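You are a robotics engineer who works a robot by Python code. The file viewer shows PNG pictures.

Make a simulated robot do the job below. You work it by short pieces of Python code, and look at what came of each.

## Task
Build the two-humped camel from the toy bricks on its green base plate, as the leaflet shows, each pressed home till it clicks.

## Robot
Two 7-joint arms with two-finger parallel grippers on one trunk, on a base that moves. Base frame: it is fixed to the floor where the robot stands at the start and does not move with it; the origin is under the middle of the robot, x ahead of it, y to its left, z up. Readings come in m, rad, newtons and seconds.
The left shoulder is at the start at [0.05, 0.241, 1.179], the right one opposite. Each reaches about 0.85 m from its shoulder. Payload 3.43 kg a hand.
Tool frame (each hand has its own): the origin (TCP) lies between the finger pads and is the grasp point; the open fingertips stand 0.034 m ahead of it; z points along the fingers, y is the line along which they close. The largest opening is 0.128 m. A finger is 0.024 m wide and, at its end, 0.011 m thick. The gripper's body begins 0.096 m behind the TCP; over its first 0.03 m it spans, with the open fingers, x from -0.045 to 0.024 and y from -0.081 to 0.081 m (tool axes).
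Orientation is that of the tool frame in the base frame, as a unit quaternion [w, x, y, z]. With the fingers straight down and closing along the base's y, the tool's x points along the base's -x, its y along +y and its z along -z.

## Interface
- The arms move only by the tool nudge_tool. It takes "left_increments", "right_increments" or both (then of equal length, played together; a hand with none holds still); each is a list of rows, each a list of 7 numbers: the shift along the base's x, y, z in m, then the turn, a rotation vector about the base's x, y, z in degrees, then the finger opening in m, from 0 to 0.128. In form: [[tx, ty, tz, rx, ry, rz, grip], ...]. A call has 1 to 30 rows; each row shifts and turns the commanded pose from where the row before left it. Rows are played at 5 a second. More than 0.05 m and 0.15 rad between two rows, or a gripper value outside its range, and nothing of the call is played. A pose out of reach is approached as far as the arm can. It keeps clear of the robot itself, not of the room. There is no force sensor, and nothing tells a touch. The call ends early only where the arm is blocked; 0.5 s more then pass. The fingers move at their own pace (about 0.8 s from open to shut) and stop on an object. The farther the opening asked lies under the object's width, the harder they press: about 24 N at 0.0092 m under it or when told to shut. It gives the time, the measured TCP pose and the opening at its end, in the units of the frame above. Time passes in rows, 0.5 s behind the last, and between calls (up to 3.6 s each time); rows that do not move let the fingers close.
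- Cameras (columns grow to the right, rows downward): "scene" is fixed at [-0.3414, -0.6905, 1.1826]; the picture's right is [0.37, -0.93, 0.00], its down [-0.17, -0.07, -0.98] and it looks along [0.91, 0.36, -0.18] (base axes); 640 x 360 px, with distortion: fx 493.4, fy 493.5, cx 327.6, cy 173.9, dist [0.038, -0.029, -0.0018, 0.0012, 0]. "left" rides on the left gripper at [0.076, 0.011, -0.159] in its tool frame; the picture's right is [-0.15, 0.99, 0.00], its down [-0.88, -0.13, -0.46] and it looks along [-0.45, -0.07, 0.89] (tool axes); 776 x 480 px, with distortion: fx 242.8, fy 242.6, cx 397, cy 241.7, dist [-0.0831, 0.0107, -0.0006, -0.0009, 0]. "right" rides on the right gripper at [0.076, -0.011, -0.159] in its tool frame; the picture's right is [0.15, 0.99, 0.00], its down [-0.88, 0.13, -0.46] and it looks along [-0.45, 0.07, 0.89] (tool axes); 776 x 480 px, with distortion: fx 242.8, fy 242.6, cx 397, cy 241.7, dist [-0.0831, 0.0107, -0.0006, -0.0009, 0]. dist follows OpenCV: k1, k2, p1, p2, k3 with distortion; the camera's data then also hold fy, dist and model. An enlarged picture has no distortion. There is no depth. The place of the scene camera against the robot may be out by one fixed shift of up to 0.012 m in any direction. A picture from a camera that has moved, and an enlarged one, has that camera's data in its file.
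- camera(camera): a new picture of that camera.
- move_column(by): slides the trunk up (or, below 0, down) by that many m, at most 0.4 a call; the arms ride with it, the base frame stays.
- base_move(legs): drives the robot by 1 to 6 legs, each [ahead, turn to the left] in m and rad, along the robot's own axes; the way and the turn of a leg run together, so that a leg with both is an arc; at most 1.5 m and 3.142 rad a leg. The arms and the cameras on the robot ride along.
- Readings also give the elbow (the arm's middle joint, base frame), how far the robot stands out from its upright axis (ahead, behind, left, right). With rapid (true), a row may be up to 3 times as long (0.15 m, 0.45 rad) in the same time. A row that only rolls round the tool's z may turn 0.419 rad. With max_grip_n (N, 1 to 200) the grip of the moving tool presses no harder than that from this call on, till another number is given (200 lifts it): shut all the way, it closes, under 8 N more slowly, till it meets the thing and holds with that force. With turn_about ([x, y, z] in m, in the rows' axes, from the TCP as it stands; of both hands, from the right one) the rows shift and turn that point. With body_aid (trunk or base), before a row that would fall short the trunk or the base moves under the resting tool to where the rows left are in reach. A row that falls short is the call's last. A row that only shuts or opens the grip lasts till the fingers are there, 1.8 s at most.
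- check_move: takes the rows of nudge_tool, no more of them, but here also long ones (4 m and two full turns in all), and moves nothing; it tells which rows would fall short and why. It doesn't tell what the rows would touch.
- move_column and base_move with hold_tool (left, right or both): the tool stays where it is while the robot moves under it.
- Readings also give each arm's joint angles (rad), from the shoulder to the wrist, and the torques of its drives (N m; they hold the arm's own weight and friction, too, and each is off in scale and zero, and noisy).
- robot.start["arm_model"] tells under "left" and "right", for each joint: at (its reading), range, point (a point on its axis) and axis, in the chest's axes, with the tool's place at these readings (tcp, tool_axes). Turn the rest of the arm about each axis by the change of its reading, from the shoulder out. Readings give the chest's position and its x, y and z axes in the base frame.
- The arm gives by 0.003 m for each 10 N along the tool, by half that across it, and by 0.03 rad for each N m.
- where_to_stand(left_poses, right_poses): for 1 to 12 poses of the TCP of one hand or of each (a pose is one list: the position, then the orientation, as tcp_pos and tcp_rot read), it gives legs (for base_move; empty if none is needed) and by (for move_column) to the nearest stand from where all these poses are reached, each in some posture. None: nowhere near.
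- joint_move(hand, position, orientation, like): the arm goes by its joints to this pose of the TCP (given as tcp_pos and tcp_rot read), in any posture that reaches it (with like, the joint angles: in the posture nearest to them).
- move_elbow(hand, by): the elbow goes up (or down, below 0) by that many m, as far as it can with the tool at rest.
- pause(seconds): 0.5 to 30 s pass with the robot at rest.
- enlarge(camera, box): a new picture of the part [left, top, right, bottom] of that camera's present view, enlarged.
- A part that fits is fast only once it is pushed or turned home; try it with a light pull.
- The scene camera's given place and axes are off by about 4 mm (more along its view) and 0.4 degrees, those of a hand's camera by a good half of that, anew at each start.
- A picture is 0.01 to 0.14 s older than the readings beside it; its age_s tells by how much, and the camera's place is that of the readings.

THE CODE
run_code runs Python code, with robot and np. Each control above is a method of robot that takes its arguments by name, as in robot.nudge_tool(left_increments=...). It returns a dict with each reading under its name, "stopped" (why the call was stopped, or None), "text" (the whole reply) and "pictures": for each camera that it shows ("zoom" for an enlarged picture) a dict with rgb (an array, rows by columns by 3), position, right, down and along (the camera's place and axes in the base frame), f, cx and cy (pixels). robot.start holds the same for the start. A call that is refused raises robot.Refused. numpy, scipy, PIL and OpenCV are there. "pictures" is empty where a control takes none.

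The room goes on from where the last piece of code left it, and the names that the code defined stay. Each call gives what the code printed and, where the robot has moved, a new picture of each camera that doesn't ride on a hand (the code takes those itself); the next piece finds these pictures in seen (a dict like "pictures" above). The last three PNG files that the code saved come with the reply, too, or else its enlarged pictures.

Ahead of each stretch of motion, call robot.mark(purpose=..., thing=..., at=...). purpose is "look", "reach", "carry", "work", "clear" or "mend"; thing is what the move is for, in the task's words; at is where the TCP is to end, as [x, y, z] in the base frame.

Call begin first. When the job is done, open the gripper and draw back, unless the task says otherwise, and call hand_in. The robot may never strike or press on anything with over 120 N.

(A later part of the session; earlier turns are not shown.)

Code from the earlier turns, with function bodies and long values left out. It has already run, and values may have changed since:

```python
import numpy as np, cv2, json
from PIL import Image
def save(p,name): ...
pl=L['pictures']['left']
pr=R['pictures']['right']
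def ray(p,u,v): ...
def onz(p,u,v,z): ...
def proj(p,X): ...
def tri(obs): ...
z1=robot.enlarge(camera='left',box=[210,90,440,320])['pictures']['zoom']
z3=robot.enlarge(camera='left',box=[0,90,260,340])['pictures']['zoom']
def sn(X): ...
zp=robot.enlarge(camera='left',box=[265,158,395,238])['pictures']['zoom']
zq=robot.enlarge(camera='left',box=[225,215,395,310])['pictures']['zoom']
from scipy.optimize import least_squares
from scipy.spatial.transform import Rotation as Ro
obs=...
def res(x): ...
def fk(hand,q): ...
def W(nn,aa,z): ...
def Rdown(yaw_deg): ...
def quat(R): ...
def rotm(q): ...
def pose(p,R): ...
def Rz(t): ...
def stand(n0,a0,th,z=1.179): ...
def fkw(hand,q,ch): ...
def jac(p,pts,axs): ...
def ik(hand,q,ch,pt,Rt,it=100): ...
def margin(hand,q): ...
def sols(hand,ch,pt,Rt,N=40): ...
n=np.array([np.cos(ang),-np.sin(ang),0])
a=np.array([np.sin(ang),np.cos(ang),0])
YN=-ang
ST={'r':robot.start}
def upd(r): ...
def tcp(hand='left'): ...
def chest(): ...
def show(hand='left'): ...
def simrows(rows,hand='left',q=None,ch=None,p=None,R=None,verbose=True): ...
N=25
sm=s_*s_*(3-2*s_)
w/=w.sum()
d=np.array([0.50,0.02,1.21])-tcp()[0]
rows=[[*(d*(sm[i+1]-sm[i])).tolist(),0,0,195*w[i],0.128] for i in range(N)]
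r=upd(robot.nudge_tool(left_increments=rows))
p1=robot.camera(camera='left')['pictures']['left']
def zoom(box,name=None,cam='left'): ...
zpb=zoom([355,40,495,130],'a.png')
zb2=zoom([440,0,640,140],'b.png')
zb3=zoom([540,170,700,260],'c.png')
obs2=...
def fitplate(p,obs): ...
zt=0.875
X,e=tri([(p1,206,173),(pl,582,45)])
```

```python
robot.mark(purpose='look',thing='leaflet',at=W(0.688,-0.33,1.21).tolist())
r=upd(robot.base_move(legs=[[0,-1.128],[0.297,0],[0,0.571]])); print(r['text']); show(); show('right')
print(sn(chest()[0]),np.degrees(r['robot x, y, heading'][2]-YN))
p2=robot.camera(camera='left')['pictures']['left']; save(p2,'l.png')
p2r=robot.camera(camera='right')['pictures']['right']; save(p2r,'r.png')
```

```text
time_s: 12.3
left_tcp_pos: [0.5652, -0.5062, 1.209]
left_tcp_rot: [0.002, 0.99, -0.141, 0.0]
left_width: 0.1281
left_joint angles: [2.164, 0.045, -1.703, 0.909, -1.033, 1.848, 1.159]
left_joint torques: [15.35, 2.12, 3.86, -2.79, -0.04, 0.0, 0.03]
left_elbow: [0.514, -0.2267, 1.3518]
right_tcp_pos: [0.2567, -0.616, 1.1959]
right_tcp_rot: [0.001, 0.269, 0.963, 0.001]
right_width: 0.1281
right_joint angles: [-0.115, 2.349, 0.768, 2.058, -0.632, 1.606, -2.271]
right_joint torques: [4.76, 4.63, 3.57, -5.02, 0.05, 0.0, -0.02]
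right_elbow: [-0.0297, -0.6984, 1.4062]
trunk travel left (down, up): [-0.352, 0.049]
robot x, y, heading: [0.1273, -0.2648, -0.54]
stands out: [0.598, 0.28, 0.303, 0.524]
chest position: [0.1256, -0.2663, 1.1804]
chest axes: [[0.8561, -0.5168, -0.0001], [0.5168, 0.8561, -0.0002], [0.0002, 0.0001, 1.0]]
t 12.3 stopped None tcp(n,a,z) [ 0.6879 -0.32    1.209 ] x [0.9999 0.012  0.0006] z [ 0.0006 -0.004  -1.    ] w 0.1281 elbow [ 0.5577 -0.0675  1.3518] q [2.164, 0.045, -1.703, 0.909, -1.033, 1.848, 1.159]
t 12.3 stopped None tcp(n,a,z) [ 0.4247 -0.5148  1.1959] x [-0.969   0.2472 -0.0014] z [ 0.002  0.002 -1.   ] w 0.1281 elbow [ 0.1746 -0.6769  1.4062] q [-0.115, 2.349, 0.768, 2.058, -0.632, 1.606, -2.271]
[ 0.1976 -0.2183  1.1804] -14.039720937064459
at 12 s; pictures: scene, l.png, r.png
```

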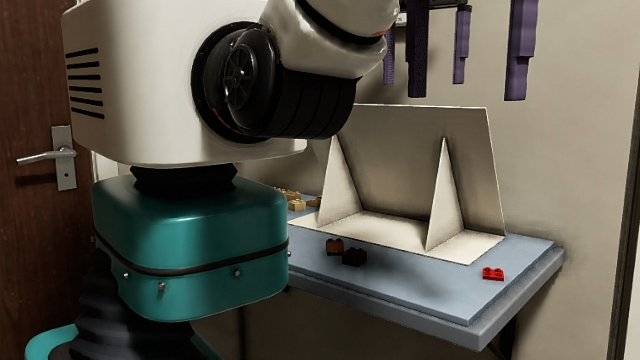

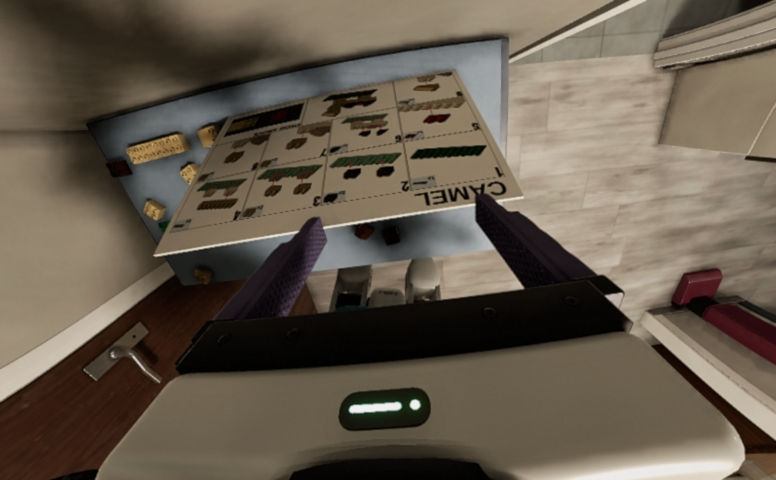

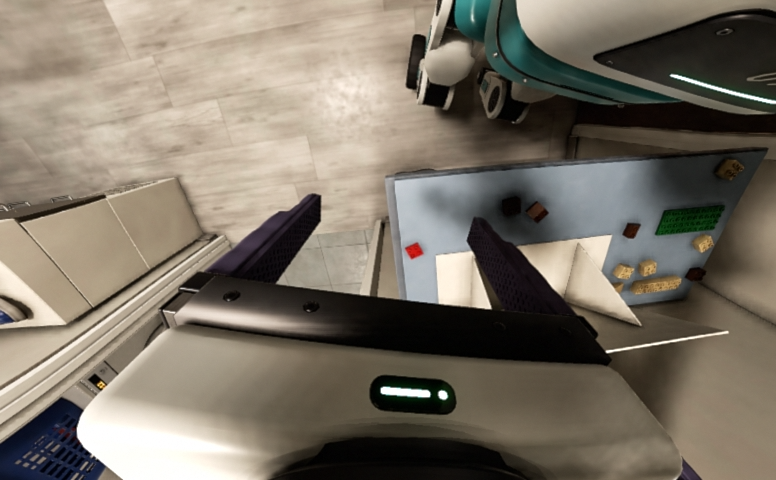

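```python
def npx(p,u,v):
    o,r=ray(p,u,v);return np.array([r@p['right'],r@p['down']])/(r@p['along'])
def rectify(p,corners,Wd=2520,Hd=1782):
    src=np.float32([[0,0],[Wd,0],[Wd,Hd],[0,Hd]]);dst=np.float32([npx(p,*c) for c in corners])
    H=cv2.getPerspectiveTransform(src,dst).astype(float)
    out=np.zeros((Hd,Wd,3),np.uint8);best=np.zeros((Hd,Wd))
    cs=np.array(corners);x0,y0=cs.min(0);x1,y1=cs.max(0)
    uu,vv=np.meshgrid(np.arange(Wd),np.arange(Hd));P=np.stack([uu,vv,np.ones_like(uu)],-1)@H.T;P=P[...,:2]/P[...,2:]
    for x in np.arange(x0-5,x1,105):
        for y in np.arange(y0-5,y1,62):
            t=zoom([x,y,x+125,y+77])
            mx=(P[...,0]*t['f']+t['cx']).astype(np.float32);my=(P[...,1]*t['f']+t['cy']).astype(np.float32)
            h,w_=t['rgb'].shape[:2]
            sc=np.minimum(np.minimum(mx,w_-1-mx),np.minimum(my,h-1-my))
            im=cv2.remap(t['rgb'],mx,my,cv2.INTER_CUBIC);m=sc>best;out[m]=im[m];best[m]=sc[m]
    return out
leaf=rectify(p2,[(524,197),(154,256),(226,116),(455,68)])
Image.fromarray(leaf).resize((1600,1131),Image.LANCZOS).save('leaf.png')
```

```text
at 12 s; pictures: leaf.png
```

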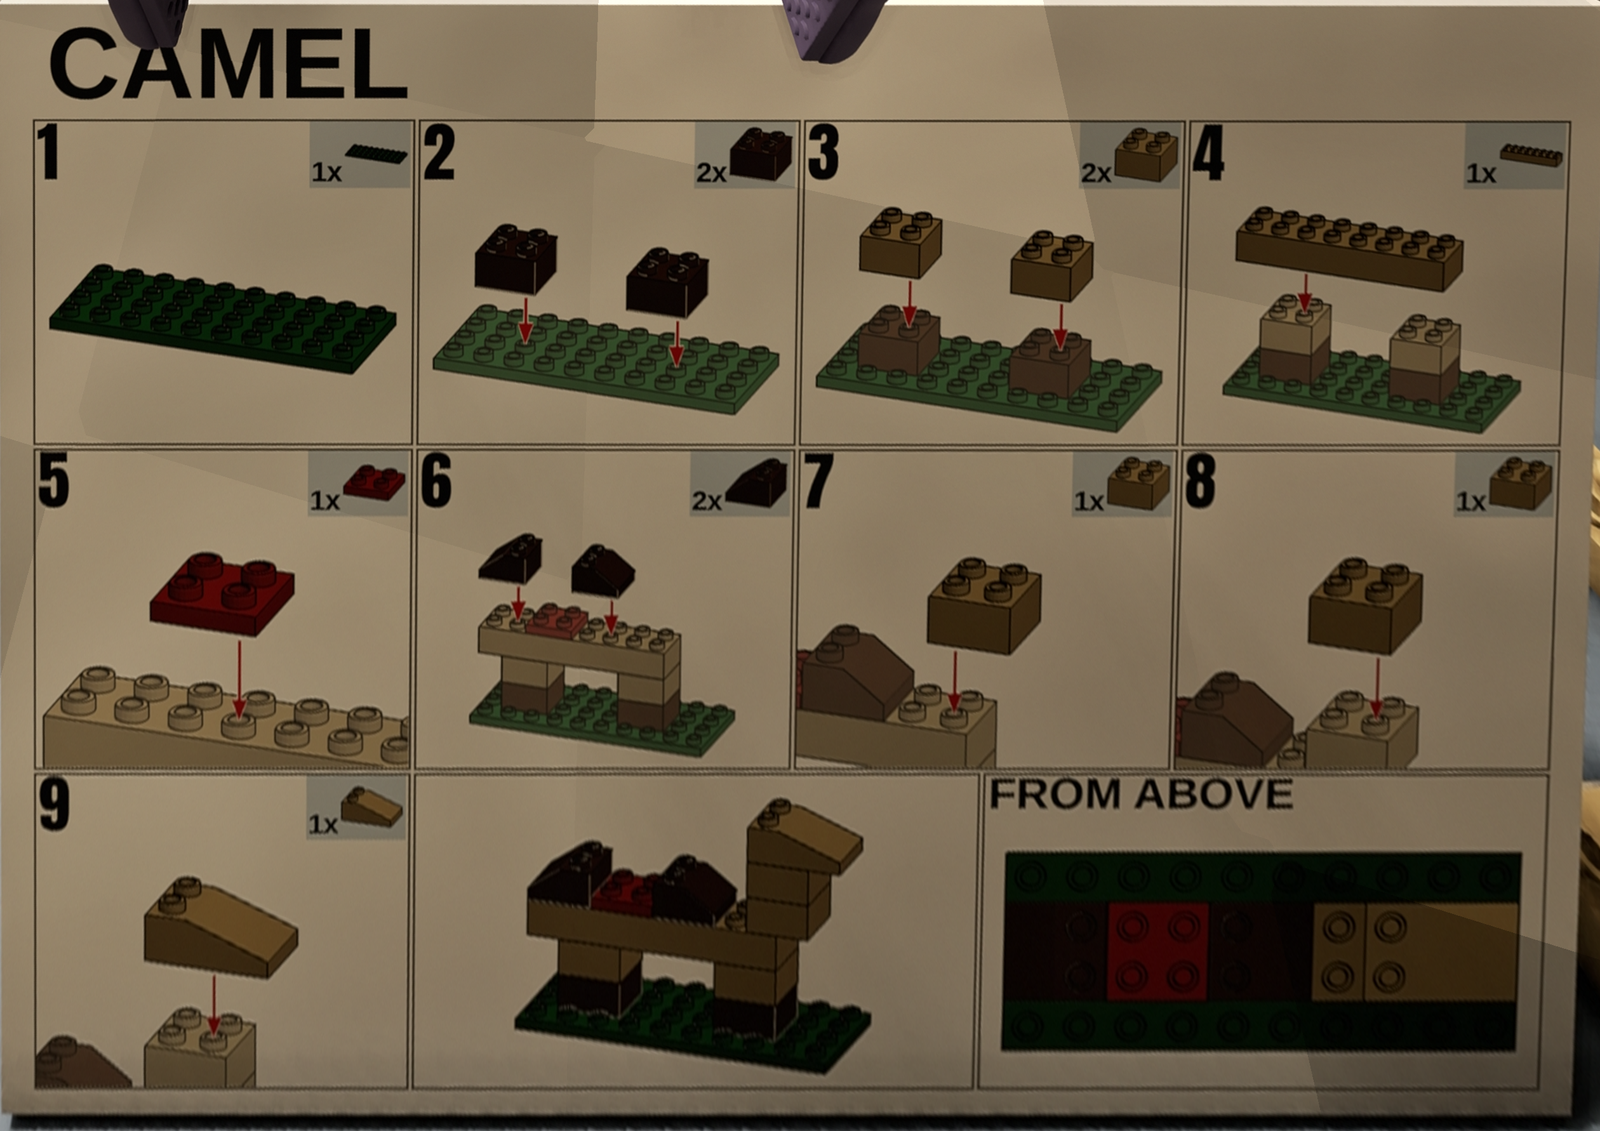

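```python
g=(255*np.clip((leaf/255.)*1.3,0,1)**0.55).astype(np.uint8)
k=2520/1600
def crop(b,name,s=1.3):
    im=Image.fromarray(g).crop([int(v*k) for v in b]);im.resize((int(im.width*s),int(im.height*s)),Image.LANCZOS).save(name)
crop((800,120,1580,450),'a.png');crop((410,450,1200,775),'b.png');crop((480,770,1560,1095),'c.png',1.0)
```

```text
at 12 s; pictures: a.png, b.png, c.png
```

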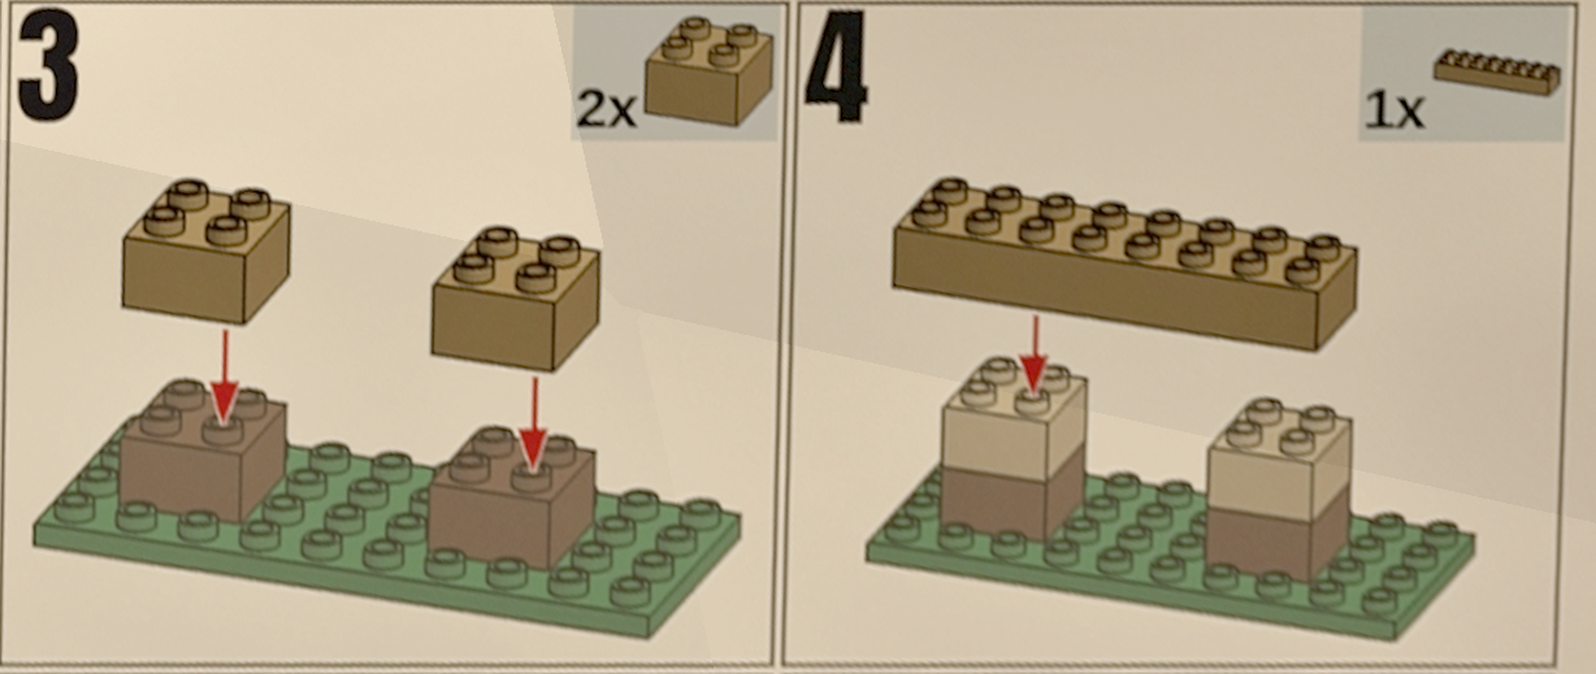

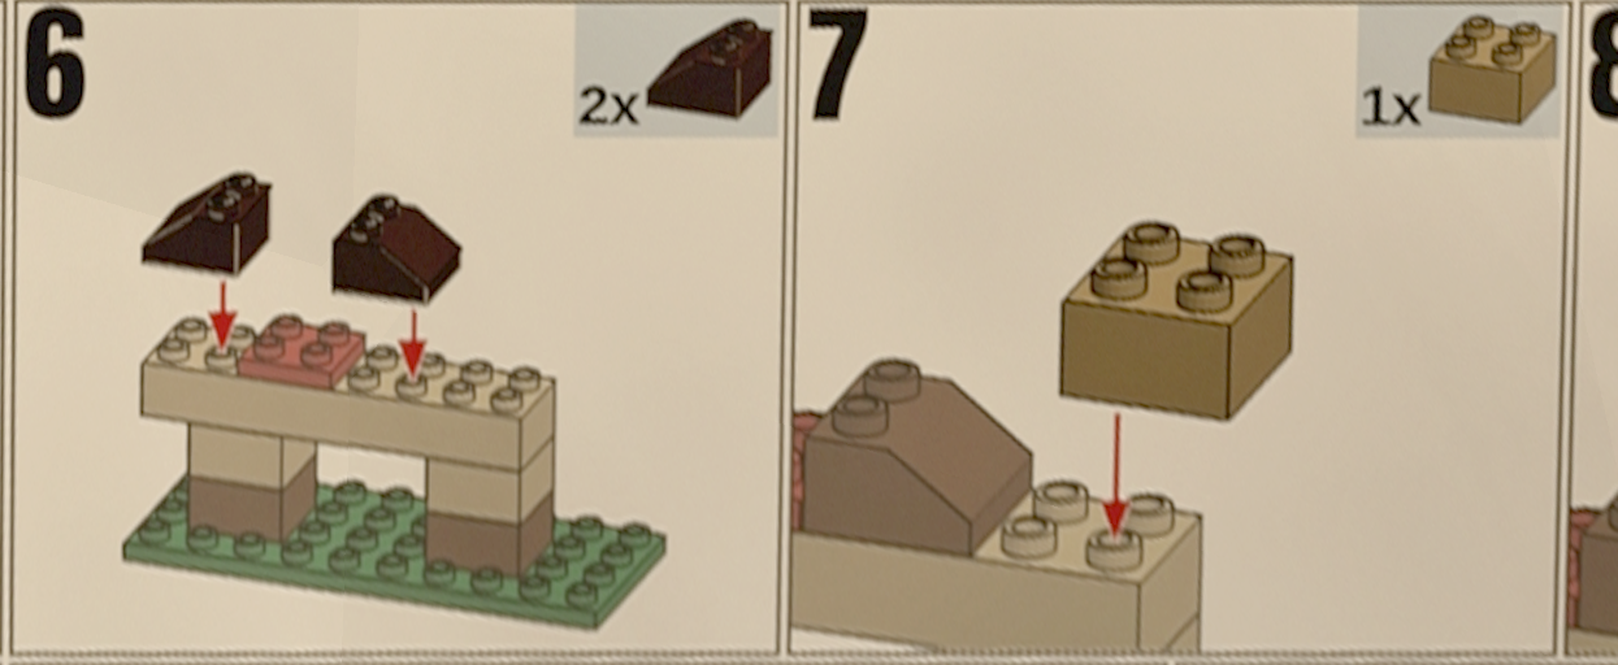

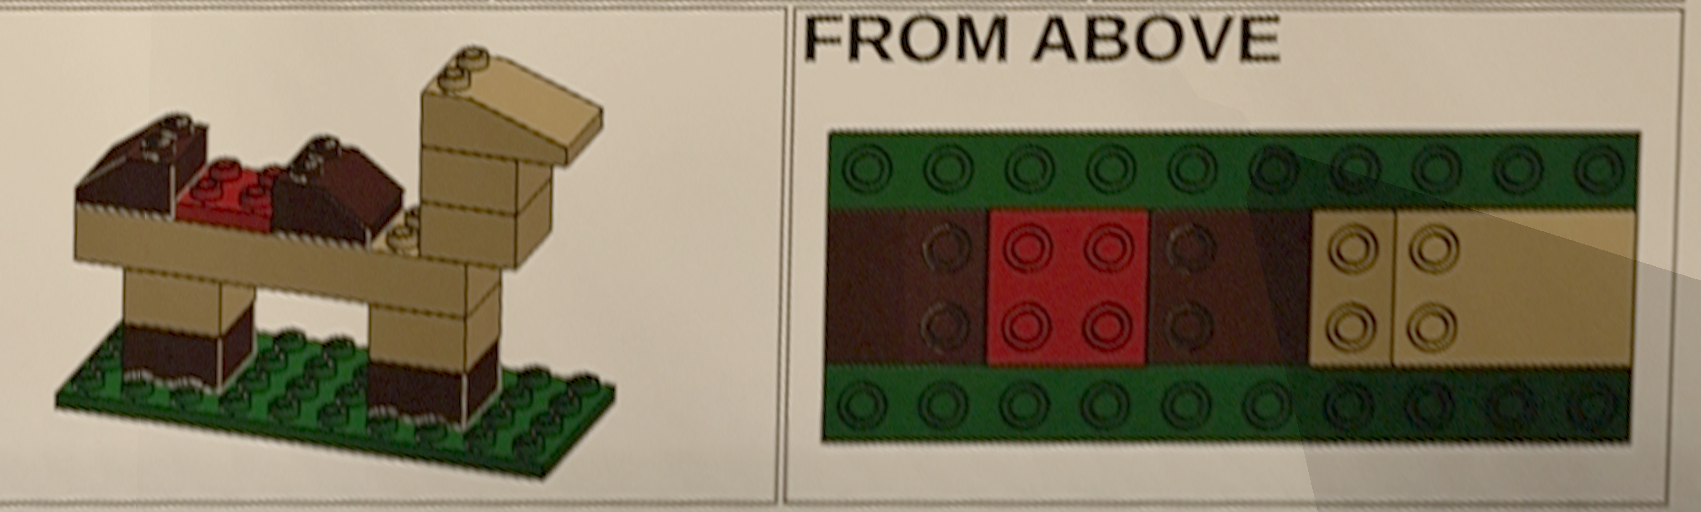

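```python
zc1=zoom([75,95,245,200],'a.png')
zc2=zoom([595,205,745,305],'b.png','right')
zc3=zoom([440,15,570,95],'c.png')
```

```text
at 12 s; pictures: a.png, b.png, c.png
```

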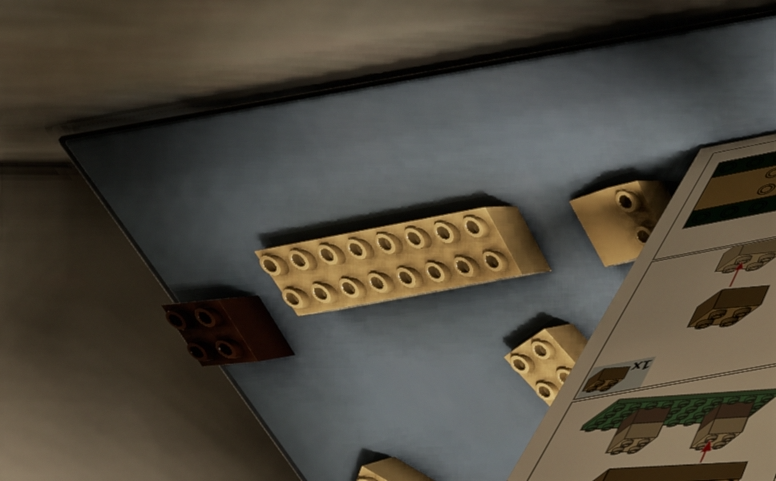

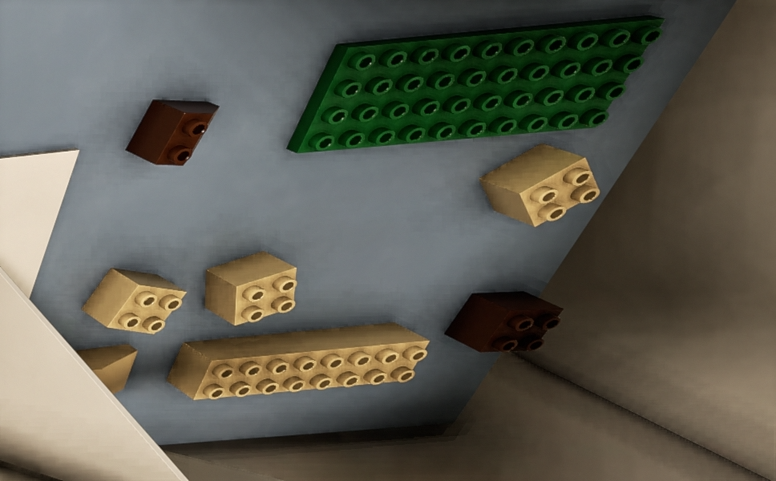

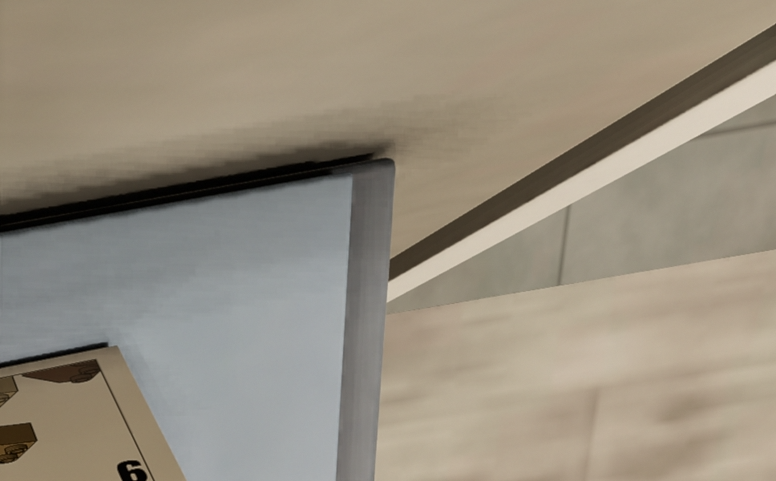

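```python
print('shelf far',sn(onz(zc3,394,159,0.867)),sn(onz(zc1,62,138,0.867)),sn(onz(zc1,760,10,0.867)))
print('mat far',sn(onz(zc3,352,177,0.875)),sn(onz(zc1,68,141,0.875)),sn(onz(zc1,760,21,0.875)))
print('floor line',sn(onz(zc3,390,312,0)),sn(onz(zc3,775,250,0)))
print('leaflet bl',sn(onz(zc1,701,148,0.878)),'br',sn(onz(zc3,116,346,0.878)))
for nm,o in dict(tl=[(p2,154,256),(p2r,728,332),(p1,677,101)]).items(): X,e=tri(o);print(nm,sn(X),e)
ZS=0.875+0.0192+0.0036
def cen(p,uvs,z=ZS):
    P=np.array([sn(onz(p,*uv,z)) for uv in uvs]);d=P[1]-P[0]
    return P.mean(0),round(float(np.degrees(np.arctan2(d[1],d[0]))),1),round(float(np.linalg.norm(d)),4)
print('plate',cen(zc2,[(365,61),(650,33),(601,118),(324,143)],0.8855))
print('long',cen(zc1,[(475,225),(272,264),(293,297),(493,260)]),cen(zc2,[(225,372),(416,354),(403,375),(215,392)]))
print('B1',cen(zq,[(657,328),(691,332),(686,360),(653,356)]),cen(zc1,[(206,317),(178,320),(197,352),(226,348)]))
print('T2',cen(zq,[(626,120),(648,149),(617,168),(594,139)]),cen(zc2,[(546,196),(580,177),(588,195),(554,214)]))
print('T3',cen(zb2,[(232,131),(262,132),(254,171),(225,169)]),cen(zc2,[(254,295),(286,286),(285,306),(253,315)]))
print('T4',cen(zb2,[(347,183),(365,206),(341,234),(324,210)]),cen(zq,[(115,183),(155,196),(150,225),(110,213)]))
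print('T1',cen(z1,[(446,78),(464,94),(451,113),(433,97)]))
print('head studs',cen(zb2,[(438,113),(459,75)]),'low end',cen(zb2,[(347,114),(386,36)],0.8785))
print('S1 studs',cen(zb2,[(245,445),(262,421)]),cen(zc2,[(198,128),(183,154)]))
print('S2 studs',cen(zb3,[(159,214),(192,205)]))
print('B2',cen(zb3,[(227,275),(254,283),(234,307),(208,301)]))
print('red',cen(zb3,[(609,272),(639,272),(622,298),(592,298)],0.8855))
zc4=zoom([345,205,425,255],'a.png')
zc5=zoom([390,185,560,275],'b.png','right')
```

```text
shelf far [ 0.8744 -0.5415  0.867 ] [0.8706 0.3036 0.867 ] [ 0.8741 -0.0703  0.867 ]
mat far [ 0.8698 -0.5244  0.875 ] [0.8673 0.2916 0.875 ] [ 0.8683 -0.0726  0.875 ]
floor line [ 0.9479 -0.9125  0.    ] [ 0.9473 -1.2754  0.    ]
leaflet bl [ 0.8216 -0.0221  0.878 ] br [ 0.8332 -0.4436  0.878 ]
tl [ 0.6676 -0.027   1.138 ] [0.0009413600961433971, 0.0025868776167894333, 0.0019966847719647732]
plate (array([0.6036, 0.1673, 0.8855]), 90.5, 0.1413)
long (array([0.7931, 0.1483, 0.8978]), 91.5, 0.1121) (array([0.7852, 0.1447, 0.8978]), 91.4, 0.1105)
B1 (array([0.7659, 0.2677, 0.8978]), 90.3, 0.0154) (array([0.7733, 0.264 , 0.8978]), 87.8, 0.0155)
T2 (array([0.6673, 0.2368, 0.8978]), 40.2, 0.0156) (array([0.6684, 0.2291, 0.8978]), 131.8, 0.0161)
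T3 (array([0.7316, 0.1006, 0.8978]), -68.0, 0.0165) (array([0.7256, 0.0943, 0.8978]), 106.5, 0.0167)
T4 (array([0.7337, 0.0332, 0.8978]), -104.3, 0.0165) (array([0.7268, 0.0344, 0.8978]), 76.0, 0.0163)
T1 (array([0.4835, 0.2074, 0.8978]), 58.1, 0.0162)
head studs (array([0.7947, 0.0133, 0.8978]), 1.7, 0.0162) low end (array([0.7928, 0.0529, 0.8785]), 2.1, 0.0338)
S1 studs (array([0.6179, 0.0127, 0.8978]), -6.6, 0.0161) (array([0.6123, 0.0078, 0.8978]), -7.8, 0.0155)
S2 studs (array([ 0.5567, -0.2218,  0.8978]), -49.1, 0.0163)
B2 (array([ 0.5326, -0.2837,  0.8978]), -82.4, 0.0172)
red (array([ 0.6211, -0.4912,  0.8855]), -66.6, 0.0167)
at 12 s; pictures: a.png, b.png
```

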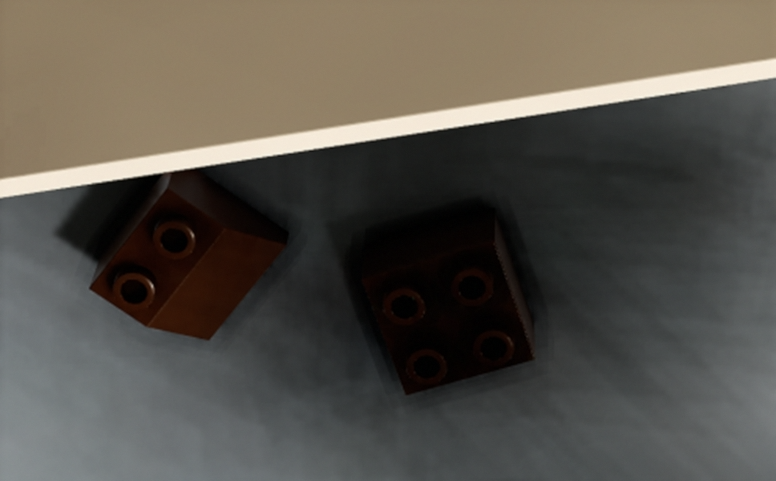

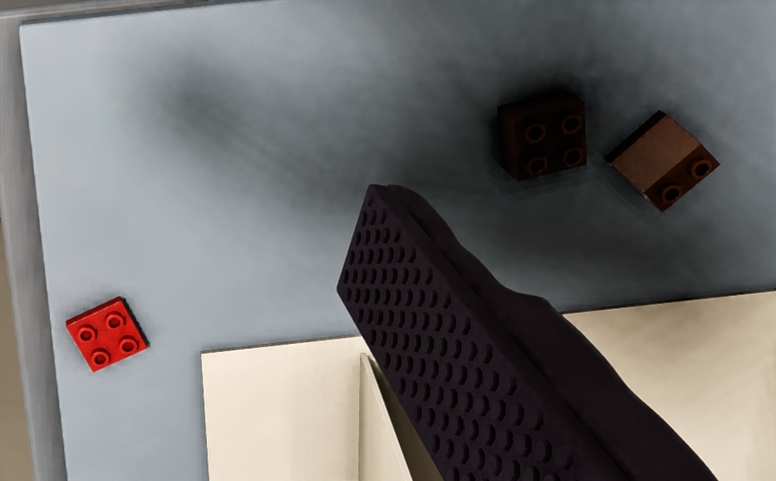

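```python
from scipy.spatial.transform import Slerp
ZT=0.875
print('B2',cen(zc4,[(404,305),(471,287),(493,347),(426,367)]),cen(zc5,[(571,123),(535,133),(537,164),(573,155)]))
print('S2',cen(zc4,[(133,291),(174,238)]),cen(zc5,[(671,194),(701,167)]))
print('red',cen(zc5,[(114,321),(86,334),(100,358),(129,345)],0.8855))
# leaflet board points
BL,BR,TL=W(0.819,-0.024,0.878),W(0.831,-0.444,0.878),W(0.668,-0.028,1.138)
uu,vv=np.meshgrid(np.linspace(0,1,43),np.linspace(0,1,31))
BOARD=(BL+uu[...,None]*(BR-BL)+vv[...,None]*(TL-BL)).reshape(-1,3)
for a0 in (-0.11,-0.362):
    BOARD=np.vstack([BOARD,np.linspace(W(0.635,a0,0.88),W(0.70,a0,1.085),20)])
def segd(P,A,B):
    d=B-A;t=np.clip((P-A)@d/(d@d),0,1);return np.linalg.norm(P-A-t[:,None]*d,axis=1).min()
def boxd(P,p,R,lo,hi):
    Q=(P-p)@R;return np.linalg.norm(np.maximum(np.maximum(np.array(lo)-Q,Q-np.array(hi)),0),axis=1).min()
def clear(hand,q,ch,g=0.06):
    p,R,pts,axs=fkw(hand,q,ch)
    out=dict(upper=segd(BOARD,pts[1],pts[3])-0.065,fore=segd(BOARD,pts[3],pts[5])-0.055,wrist=segd(BOARD,pts[5],p-0.13*R[:,2])-0.055,
      body=boxd(BOARD,p,R,[-0.045,-0.081,-0.135],[0.024,0.081,-0.096]),cam=boxd(BOARD,p,R,[0,-0.035,-0.2],[0.10,0.035,-0.135]),fing=boxd(BOARD,p,R,[-0.014,-g/2-0.02,-0.096],[0.014,g/2+0.02,0.034]))
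    cs=np.array([[x,y,z] for x in(-0.045,0.024) for y in(-0.081,0.081) for z in(-0.126,-0.096)]+[[0.1,y,-0.16] for y in(-0.035,0.035)])@R.T+p
    out['wall']=0.870-max((cs@n).max(),pts[5]@n+0.055)
    out['side']=0.41-max((cs@a).max(),pts[5]@a+0.055,pts[3]@a+0.065)
    return out
def sim(rows,hand='left',state=None,ch=None,verbose=True):
    ch=ch or chest()
    q,p,R=state if state else (np.array(ST['r'][hand+'_joint angles']),*tcp(hand))
    mm=np.ones(7)*9;emax=0;cl={}
    for r in rows:
        p=p+np.array(r[:3]);R=Ro.from_rotvec(np.radians(r[3:6])).as_matrix()@R
        q,e=ik(hand,q,ch,p,R,30);mm=np.minimum(mm,margin(hand,q));emax=max(emax,e)
        for k_,v in clear(hand,q,ch,r[6]).items(): cl[k_]=min(cl.get(k_,9),round(float(v),3))
    if verbose: print('sim',len(rows),'rows q',q.round(2),'elbow',sn(fkw(hand,q,ch)[2][3]).round(3),'margins',mm.round(2),'err',round(emax,4),cl)
    return q,p,R
def mkpath(wps,grip,start=None,v=0.035,wmax=0.135,blend=0.04,g0=None,nmin=3):
    """wps: list of (p,R); corners rounded; eased at both ends"""
    p0,R0=start if start else tcp()
    P=[p0]+[np.array(w_[0],float) for w_ in wps];Rs=[R0]+[w_[1] for w_ in wps]
    cost=[max(np.linalg.norm(P[i+1]-P[i])/v,Ro.from_matrix(Rs[i+1]@Rs[i].T).magnitude()/wmax,1e-3) for i in range(len(wps))]
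    T=np.r_[0,np.cumsum(cost)];sl=Slerp(T,Ro.from_matrix(Rs));P=np.array(P)
    N=max(nmin,int(np.ceil(T[-1]+1.5)))
    w_=np.ones(N);w_[0]=0.5;w_[-1]=0.3
    if N>4: w_[-2]=0.7
    ts=np.r_[0,np.cumsum(w_)/w_.sum()*T[-1]];ts[-1]=T[-1]
    pp=np.stack([np.interp(ts,T,P[:,k_]) for k_ in range(3)],1);rr=sl(np.clip(ts,0,T[-1])).as_matrix()
    if len(wps)>1 and N>4:
        q_=pp.copy();q_[2:-2]=0.25*pp[1:-3]+0.5*pp[2:-2]+0.25*pp[3:-1];pp=q_
    gs=grip if hasattr(grip,'__len__') else [grip]*N
    return [[*(pp[i+1]-pp[i]).tolist(),*np.degrees(Ro.from_matrix(rr[i+1]@rr[i].T).as_rotvec()).tolist(),float(gs[min(i,len(gs)-1)])] for i in range(N)]
wps=[(W(0.56,-0.30,1.20),Rdown(-35)),(W(0.529,-0.286,1.08),Rdown(-70)),(W(0.529,-0.286,0.96),Rdown(-83))]
rows=mkpath(wps,0.056);st=sim(rows)
print(robot.check_move(left_increments=rows)['text'])
st2=sim(mkpath([(W(0.529,-0.286,0.915),Rdown(-83))],0.056,start=st[1:]),state=st)
st3=sim(mkpath([(W(0.529,-0.286,0.97),Rdown(-83)),(W(0.54,0.05,0.98),Rdown(-90)),(W(0.606,0.206,0.94),Rdown(-90))],0.0,start=st2[1:]),state=st2)
st4=sim(mkpath([(W(0.62,0.206,0.98),Rdown(-90)),(W(0.77,0.266,0.98),Rdown(-90)),(W(0.77,0.266,0.915),Rdown(-90))],0.05,start=st3[1:]),state=st3)
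st5=sim(mkpath([(W(0.6,0.206,0.98),Rdown(-90)),(W(0.487,0.207,0.98),Rdown(-122)),(W(0.487,0.207,0.915),Rdown(-122))],0.05,start=st3[1:]),state=st3)
```

```text
B2 (array([ 0.5346, -0.2888,  0.8978]), -81.3, 0.0157) (array([ 0.5284, -0.2878,  0.8978]), -78.6, 0.0158)
S2 (array([ 0.5588, -0.2258,  0.8978]), -45.4, 0.0164) (array([ 0.5525, -0.2255,  0.8978]), 136.9, 0.0166)
red (array([ 0.6163, -0.4948,  0.8855]), -67.5, 0.0158)
sim 15 rows q [ 1.78  0.3  -1.72  1.99 -1.42  1.41  0.47] elbow [0.61 0.   1.24] margins [0.76 0.48 0.85 0.52 1.44 0.17 1.85] err 0.0 {'upper': 0.056, 'fore': 0.063, 'wrist': 0.091, 'body': 0.062, 'cam': 0.093, 'fing': 0.034, 'wall': 0.093, 'side': 0.338}
every row is in reach
sim 3 rows q [ 1.71  0.28 -1.8   1.99 -1.53  1.35  0.48] elbow [ 0.614 -0.005  1.217] margins [1.21 0.68 0.77 0.52 1.34 0.61 2.52] err 0.0 {'upper': 0.034, 'fore': 0.041, 'wrist': 0.091, 'body': 0.083, 'cam': 0.102, 'fing': 0.088, 'wall': 0.258, 'side': 0.346}
sim 18 rows q [ 1.87  1.83 -1.82  2.   -1.62  1.63 -1.14] elbow [0.325 0.312 1.158] margins [1.05 0.69 0.74 0.03 1.24 0.31 1.86] err 0.0 {'upper': 0.042, 'fore': 0.049, 'wrist': 0.076, 'body': 0.055, 'cam': 0.078, 'fing': 0.095, 'wall': 0.183, 'side': 0.033}
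sim 10 rows q [ 1.71  1.31 -1.87  1.14 -1.47  1.44 -1.51] elbow [0.472 0.265 1.188] margins [1.06 0.76 0.7  0.53 1.26 0.29 1.5 ] err 0.0 {'upper': 0.261, 'fore': 0.192, 'wrist': 0.186, 'body': 0.209, 'cam': 0.136, 'fing': 0.225, 'wall': 0.019, 'side': 0.033}
sim 9 rows q [ 1.88  2.26 -1.84  2.34 -1.73  1.69 -1.79] elbow [0.199 0.289 1.119] margins [1.04 0.3  0.72 0.17 1.13 0.14 1.22] err 0.0 {'upper': 0.302, 'fore': 0.194, 'wrist': 0.188, 'body': 0.198, 'cam': 0.137, 'fing': 0.227, 'wall': 0.185, 'side': 0.033}
at 12 s; pictures: scene
```

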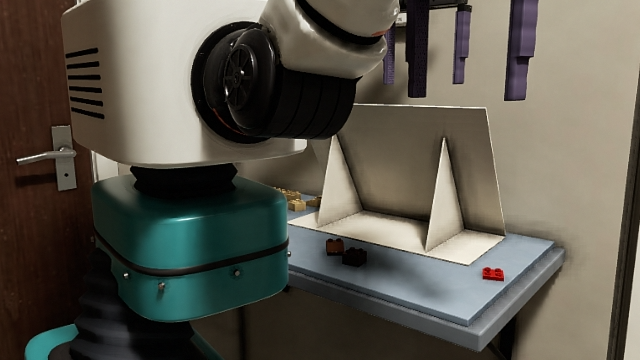

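```python
LOG=[]
def go(rows,hand='left',**kw):
    r=upd(robot.nudge_tool(**{hand+'_increments':rows},**kw))
    if r['stopped']: print('STOPPED',r['text'])
    return r
def look(X,size=130,name=None,cam='left'):
    f=robot.camera(camera=cam)['pictures'][cam];f['tcp']=tcp('left' if cam=='scene' else cam);ST['full']=f
    u,v=proj(f,X)[0];h=size*0.31
    H_,W_=f['rgb'].shape[:2]
    x0=min(max(0,u-size/2),W_-size);y0=min(max(0,v-h),H_-2*h)
    return zoom([x0,y0,x0+size,y0+2*h],name,cam)
wps=[(W(0.56,-0.30,1.20),Rdown(-35)),(W(0.531,-0.288,1.08),Rdown(-68)),(W(0.531,-0.288,0.955),Rdown(-80))]
rows=mkpath(wps,0.056)
robot.mark(purpose='reach',thing='first brown 2x2 brick (foot)',at=W(0.531,-0.288,0.916).tolist())
go(rows);show()
h1=look(W(0.531,-0.288,0.89),130,'a.png');save(ST['full'],'l.png')
h1r=look(tcp()[0]+[0,0,0.03],250,'b.png','scene')
```

```text
t 15.4 stopped None tcp(n,a,z) [ 0.5307 -0.2886  0.9562] x [ 0.1682 -0.9858 -0.003 ] z [ 0.0021  0.0034 -1.    ] w 0.0559 elbow [ 0.6093 -0.006   1.2375] q [1.775, 0.288, -1.728, 1.977, -1.429, 1.41, 0.511]
at 15 s; pictures: scene, a.png, l.png, b.png
```

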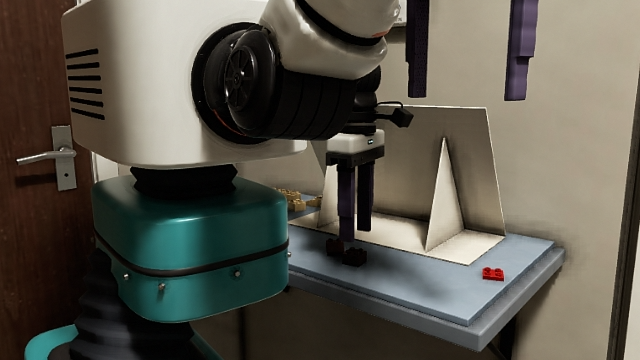

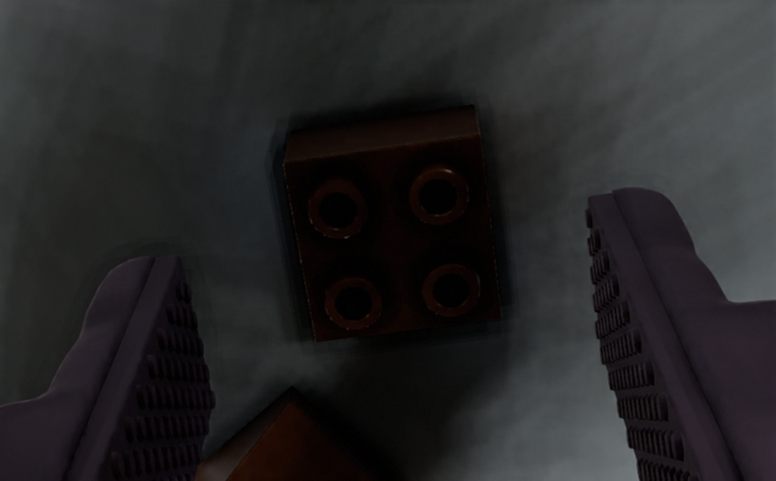

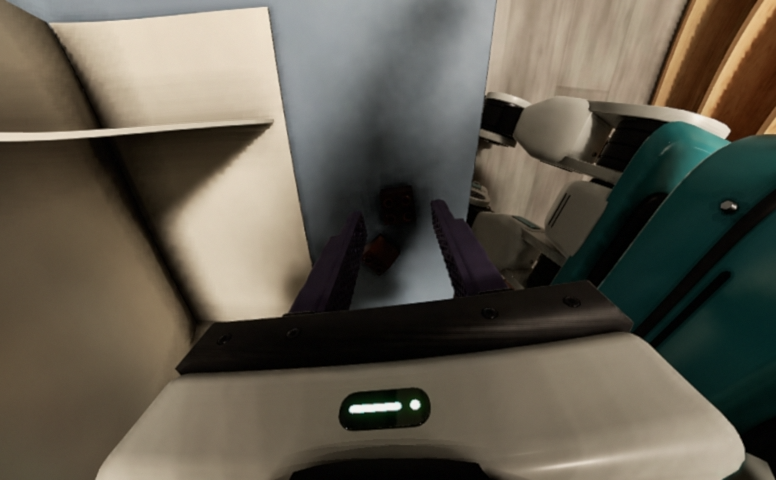

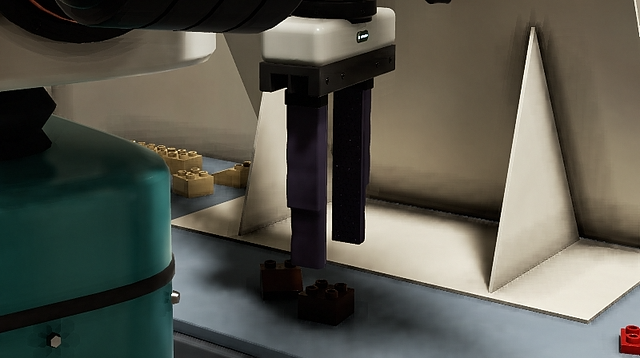

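```python
from scipy.ndimage import map_coordinates,gaussian_filter
PIT=0.016;HB=0.0192;HP=0.0064;HS=0.0036;RO_=0.0047;RI_=0.0029
def circ(c,r,N=28):
    t=np.linspace(0,2*np.pi,N,endpoint=False)
    return np.c_[c[0]+r*np.cos(t),c[1]+r*np.sin(t),np.full(N,c[2])],np.c_[-np.sin(t),np.cos(t),0*t]
def line(A,B,step=0.001):
    A=np.array(A,float);B=np.array(B,float);N=max(3,int(np.linalg.norm(B-A)/step));t=np.linspace(0.08,0.92,N)
    return A+t[:,None]*(B-A),np.tile((B-A)/np.linalg.norm(B-A),(N,1))
def geom(kind):
    """origin: centre of the underside; long axis = x; slopes fall toward +x. returns studs, vertices, faces"""
    nx,ny,H={'b22':(2,2,HB),'b28':(8,2,HB),'p22':(2,2,HP),'plate':(10,4,HP),'s22':(2,2,HB),'s23':(3,2,HB)}[kind]
    hx=nx*PIT/2-0.0002;hy=ny*PIT/2-0.0002
    if kind[0]=='s':
        st=[(-(nx-1)*PIT/2,(j-0.5)*PIT,H) for j in range(2)]
        prof=[(-hx,0),(hx,0),(hx,LIP),(-nx*PIT/2+PIT,H),(-hx,H)]
    else:
        st=[((i-(nx-1)/2)*PIT,(j-(ny-1)/2)*PIT,H) for i in range(nx) for j in range(ny)]
        prof=[(-hx,0),(hx,0),(hx,H),(-hx,H)]
    m=len(prof);V=np.array([(x,y,z) for y in(-hy,hy) for x,z in prof])
    F=[list(range(m)),list(range(2*m-1,m-1,-1))]+[[i,i+m,(i+1)%m+m,(i+1)%m] for i in range(m)]
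    return np.array(st),V,F
LIP=0.0045
def edges(kind,t,R,cam,studs=True,body=True,bottom=True,sel=None,ro=None,ri=None,hs=None):
    st,V,F=geom(kind);c=R.T@(cam-t);P=[];T=[];K=[]
    if studs:
        for k_,s_ in enumerate(st):
            if sel is not None and k_ not in sel: continue
            for kk,r_ in ((0,ro or RO_),(1,ri or RI_)):
                p,tt=circ(s_+[0,0,hs or HS],r_,28 if kk==0 else 20);P.append(p);T.append(tt);K+=[kk]*len(p)
    if body:
        E=set();ctr=V.mean(0)
        for f in F:
            nn=np.cross(V[f[1]]-V[f[0]],V[f[2]]-V[f[1]]);nn/=np.linalg.norm(nn)
            if nn@(V[f[0]]-ctr)<0: nn=-nn
            d=c-V[f].mean(0)
            if nn@d/np.linalg.norm(d)>0.08:
                for i in range(len(f)): E.add(tuple(sorted((f[i],f[(i+1)%len(f)]))))
        for i,j in E:
            isb=V[i,2]==0 and V[j,2]==0
            if isb and not bottom: continue
            p,tt=line(V[i],V[j],0.001 if kind not in('plate',) else 0.002);P.append(p);T.append(tt);K+=[3 if isb else 2]*len(p)
    return np.vstack(P),np.vstack(T),np.array(K)
def prep(p,sig=1.2):
    key='g%.1f'%sig
    if key not in p:
        im=np.sqrt(p['rgb'].astype(float)+4)
        p[key]=[gaussian_filter(im[...,c],sig) for c in range(3)]
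    return p[key]
def search(p,X,Tn,rad,sig=1.2):
    uv=proj(p,X);tt=proj(p,X+1e-4*Tn)-uv;tt/=np.linalg.norm(tt,axis=1)[:,None]+1e-12;nn=np.c_[-tt[:,1],tt[:,0]]
    s=np.arange(-rad-1,rad+1.01,0.5);S=uv[:,None]+s[None,:,None]*nn[:,None]
    G=0
    for ch_ in prep(p,sig):
        I=sum(map_coordinates(ch_,[(S+o*tt[:,None])[...,1],(S+o*tt[:,None])[...,0]],order=1,mode='nearest') for o in(-1.5,0,1.5))/3
        G=G+np.gradient(I,axis=1)**2
    G=np.sqrt(G);Gw=G*np.exp(-0.5*(s/(rad*0.8))**2);k_=Gw[:,2:-2].argmax(1)+2;i=np.arange(len(X))
    for _ in range(3):
        k_=np.where(G[i,k_+1]>G[i,k_],k_+1,np.where(G[i,k_-1]>G[i,k_],k_-1,k_));k_=np.clip(k_,1,len(s)-2)
    g0,g1,g2=G[i,k_-1],G[i,k_],G[i,k_+1];off=np.clip(0.5*(g0-g2)/(g0-2*g1+g2-1e-12),-1,1)
    dd=s[k_]+0.5*off;H_,W_=p['rgb'].shape[:2]
    ok=(uv[:,0]>3)&(uv[:,0]<W_-4)&(uv[:,1]>3)&(uv[:,1]<H_-4)&(np.abs(dd)<rad)&(g1>0.03)
    return uv+dd[:,None]*nn,nn,np.clip(g1/0.15,0,1)**0.5*ok
def pose6(x,R0): return x[:3],Ro.from_rotvec(x[3:6]).as_matrix()@R0
def fit(p,kind,t,R,free=(0,1,5),rads=(8,5,3,2.5),mask=None,**kw):
    ps_=p if isinstance(p,list) else [p]
    x=np.r_[t,0,0,0].astype(float);free=list(free)
    for rad in rads:
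        D=[]
        for p_ in ps_:
            t_,R_=pose6(x,R);P,T,K=edges(kind,t_,R_,np.array(p_['position']),**kw)
            X=P@R_.T+t_;uv,nn,w_=search(p_,X,T@R_.T,rad,2.0 if rad>5 else 1.2)
            if mask is not None: w_=w_*mask(p_,X)
            m=w_>0;D.append((p_,P[m],uv[m],nn[m],w_[m]))
        def res(y):
            xx=x.copy();xx[free]=y*1e-3;t_,R_=pose6(xx,R)
            return np.concatenate([((proj(p_,P@R_.T+t_)-uv)*nn).sum(1)*w_ for p_,P,uv,nn,w_ in D])
        s=least_squares(res,x[free]*1e3,loss='cauchy',f_scale=max(0.7,rad/4),diff_step=None,x_scale=1.0);x[free]=s.x*1e-3
    t_,R_=pose6(x,R)
    return t_,R_,(round(float(np.median(np.abs(s.fun))),2),len(s.fun))
def overlay(p,items,name='o.png',gam=0.55,sc=2,**kw):
    im=(255*(p['rgb']/255.)**gam).astype(np.uint8);im=cv2.resize(im,None,fx=sc,fy=sc,interpolation=cv2.INTER_CUBIC)
    for it,col in zip(items,[(255,0,255),(0,255,255),(255,255,0),(255,80,0),(0,120,255)]*3):
        kind,t,R=it[:3];P,T,K=edges(kind,t,R,np.array(p['position']),**(it[3] if len(it)>3 else kw))
        for u,v in proj(p,P@R.T+t):
            if abs(u)<3000 and abs(v)<3000: cv2.circle(im,(int(round(((u+0.5)*sc-0.5)*8)),int(round(((v+0.5)*sc-0.5)*8))),8,col,-1,cv2.LINE_AA,3)
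    Image.fromarray(im).save(name)
def Ry(deg): return Rz(YN+np.radians(deg))
def yaw(R): v=sn(R[:,0]);return float(np.degrees(np.arctan2(v[1],v[0])))
c=cen(h1,[(337,209),(439,195),(451,290),(353,302)]);print(c,cen(h1,[(337,209),(353,302)]),cen(h1,[(353,302),(451,290)]))
t,R,e=fit(h1,'b22',W(c[0][0],c[0][1],ZT),Ry(c[1]),free=(0,1,2,5));print(sn(t),yaw(R),e)
overlay(h1,[('b22',t,R)])
# fingertips in tool frame
def ontool(p,u,v,axis,val):
    o,r=ray(p,u,v);pp,RR=p['tcp'];o=RR.T@(o-pp);r=RR.T@r;return o+r*(val-o[axis])/r[axis]
for uv in [(180,256),(211,398),(588,196),(602,352)]: print(ontool(h1,*uv,2,0.034))
for uv in [(320,68),(394,43),(320,96),(394,71)]: print(ontool(h1r,*uv,0,0.024))
for uv in [(177,372),(632,330),(209,323),(590,281)]: print(ontool(ST['full'] if 0 else dict(pl,tcp=zp['tcp']),*uv,0,0.0235))
```

```text
(array([ 0.5295, -0.2894,  0.8978]), -170.4, 0.0161) (array([ 0.5374, -0.2881,  0.8978]), 99.9, 0.0158) (array([ 0.5282, -0.2815,  0.8978]), -171.1, 0.016)
[ 0.5295 -0.2887  0.8734] -170.40615505777993 (0.48, 365)
[ 0.0128 -0.0276  0.034 ]
[-0.0096 -0.0277  0.034 ]
[0.0133 0.0302 0.034 ]
[-0.0105  0.0303  0.034 ]
[ 0.024   0.0531 -0.1197]
[ 0.024  -0.0736 -0.1226]
[ 0.024   0.0527 -0.1008]
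[ 0.024  -0.0748 -0.101 ]
[ 0.0235 -0.0591 -0.1192]
[ 0.0235  0.0646 -0.1199]
[ 0.0235 -0.063  -0.0992]
[ 0.0235  0.0673 -0.0998]
at 15 s; pictures: o.png
```

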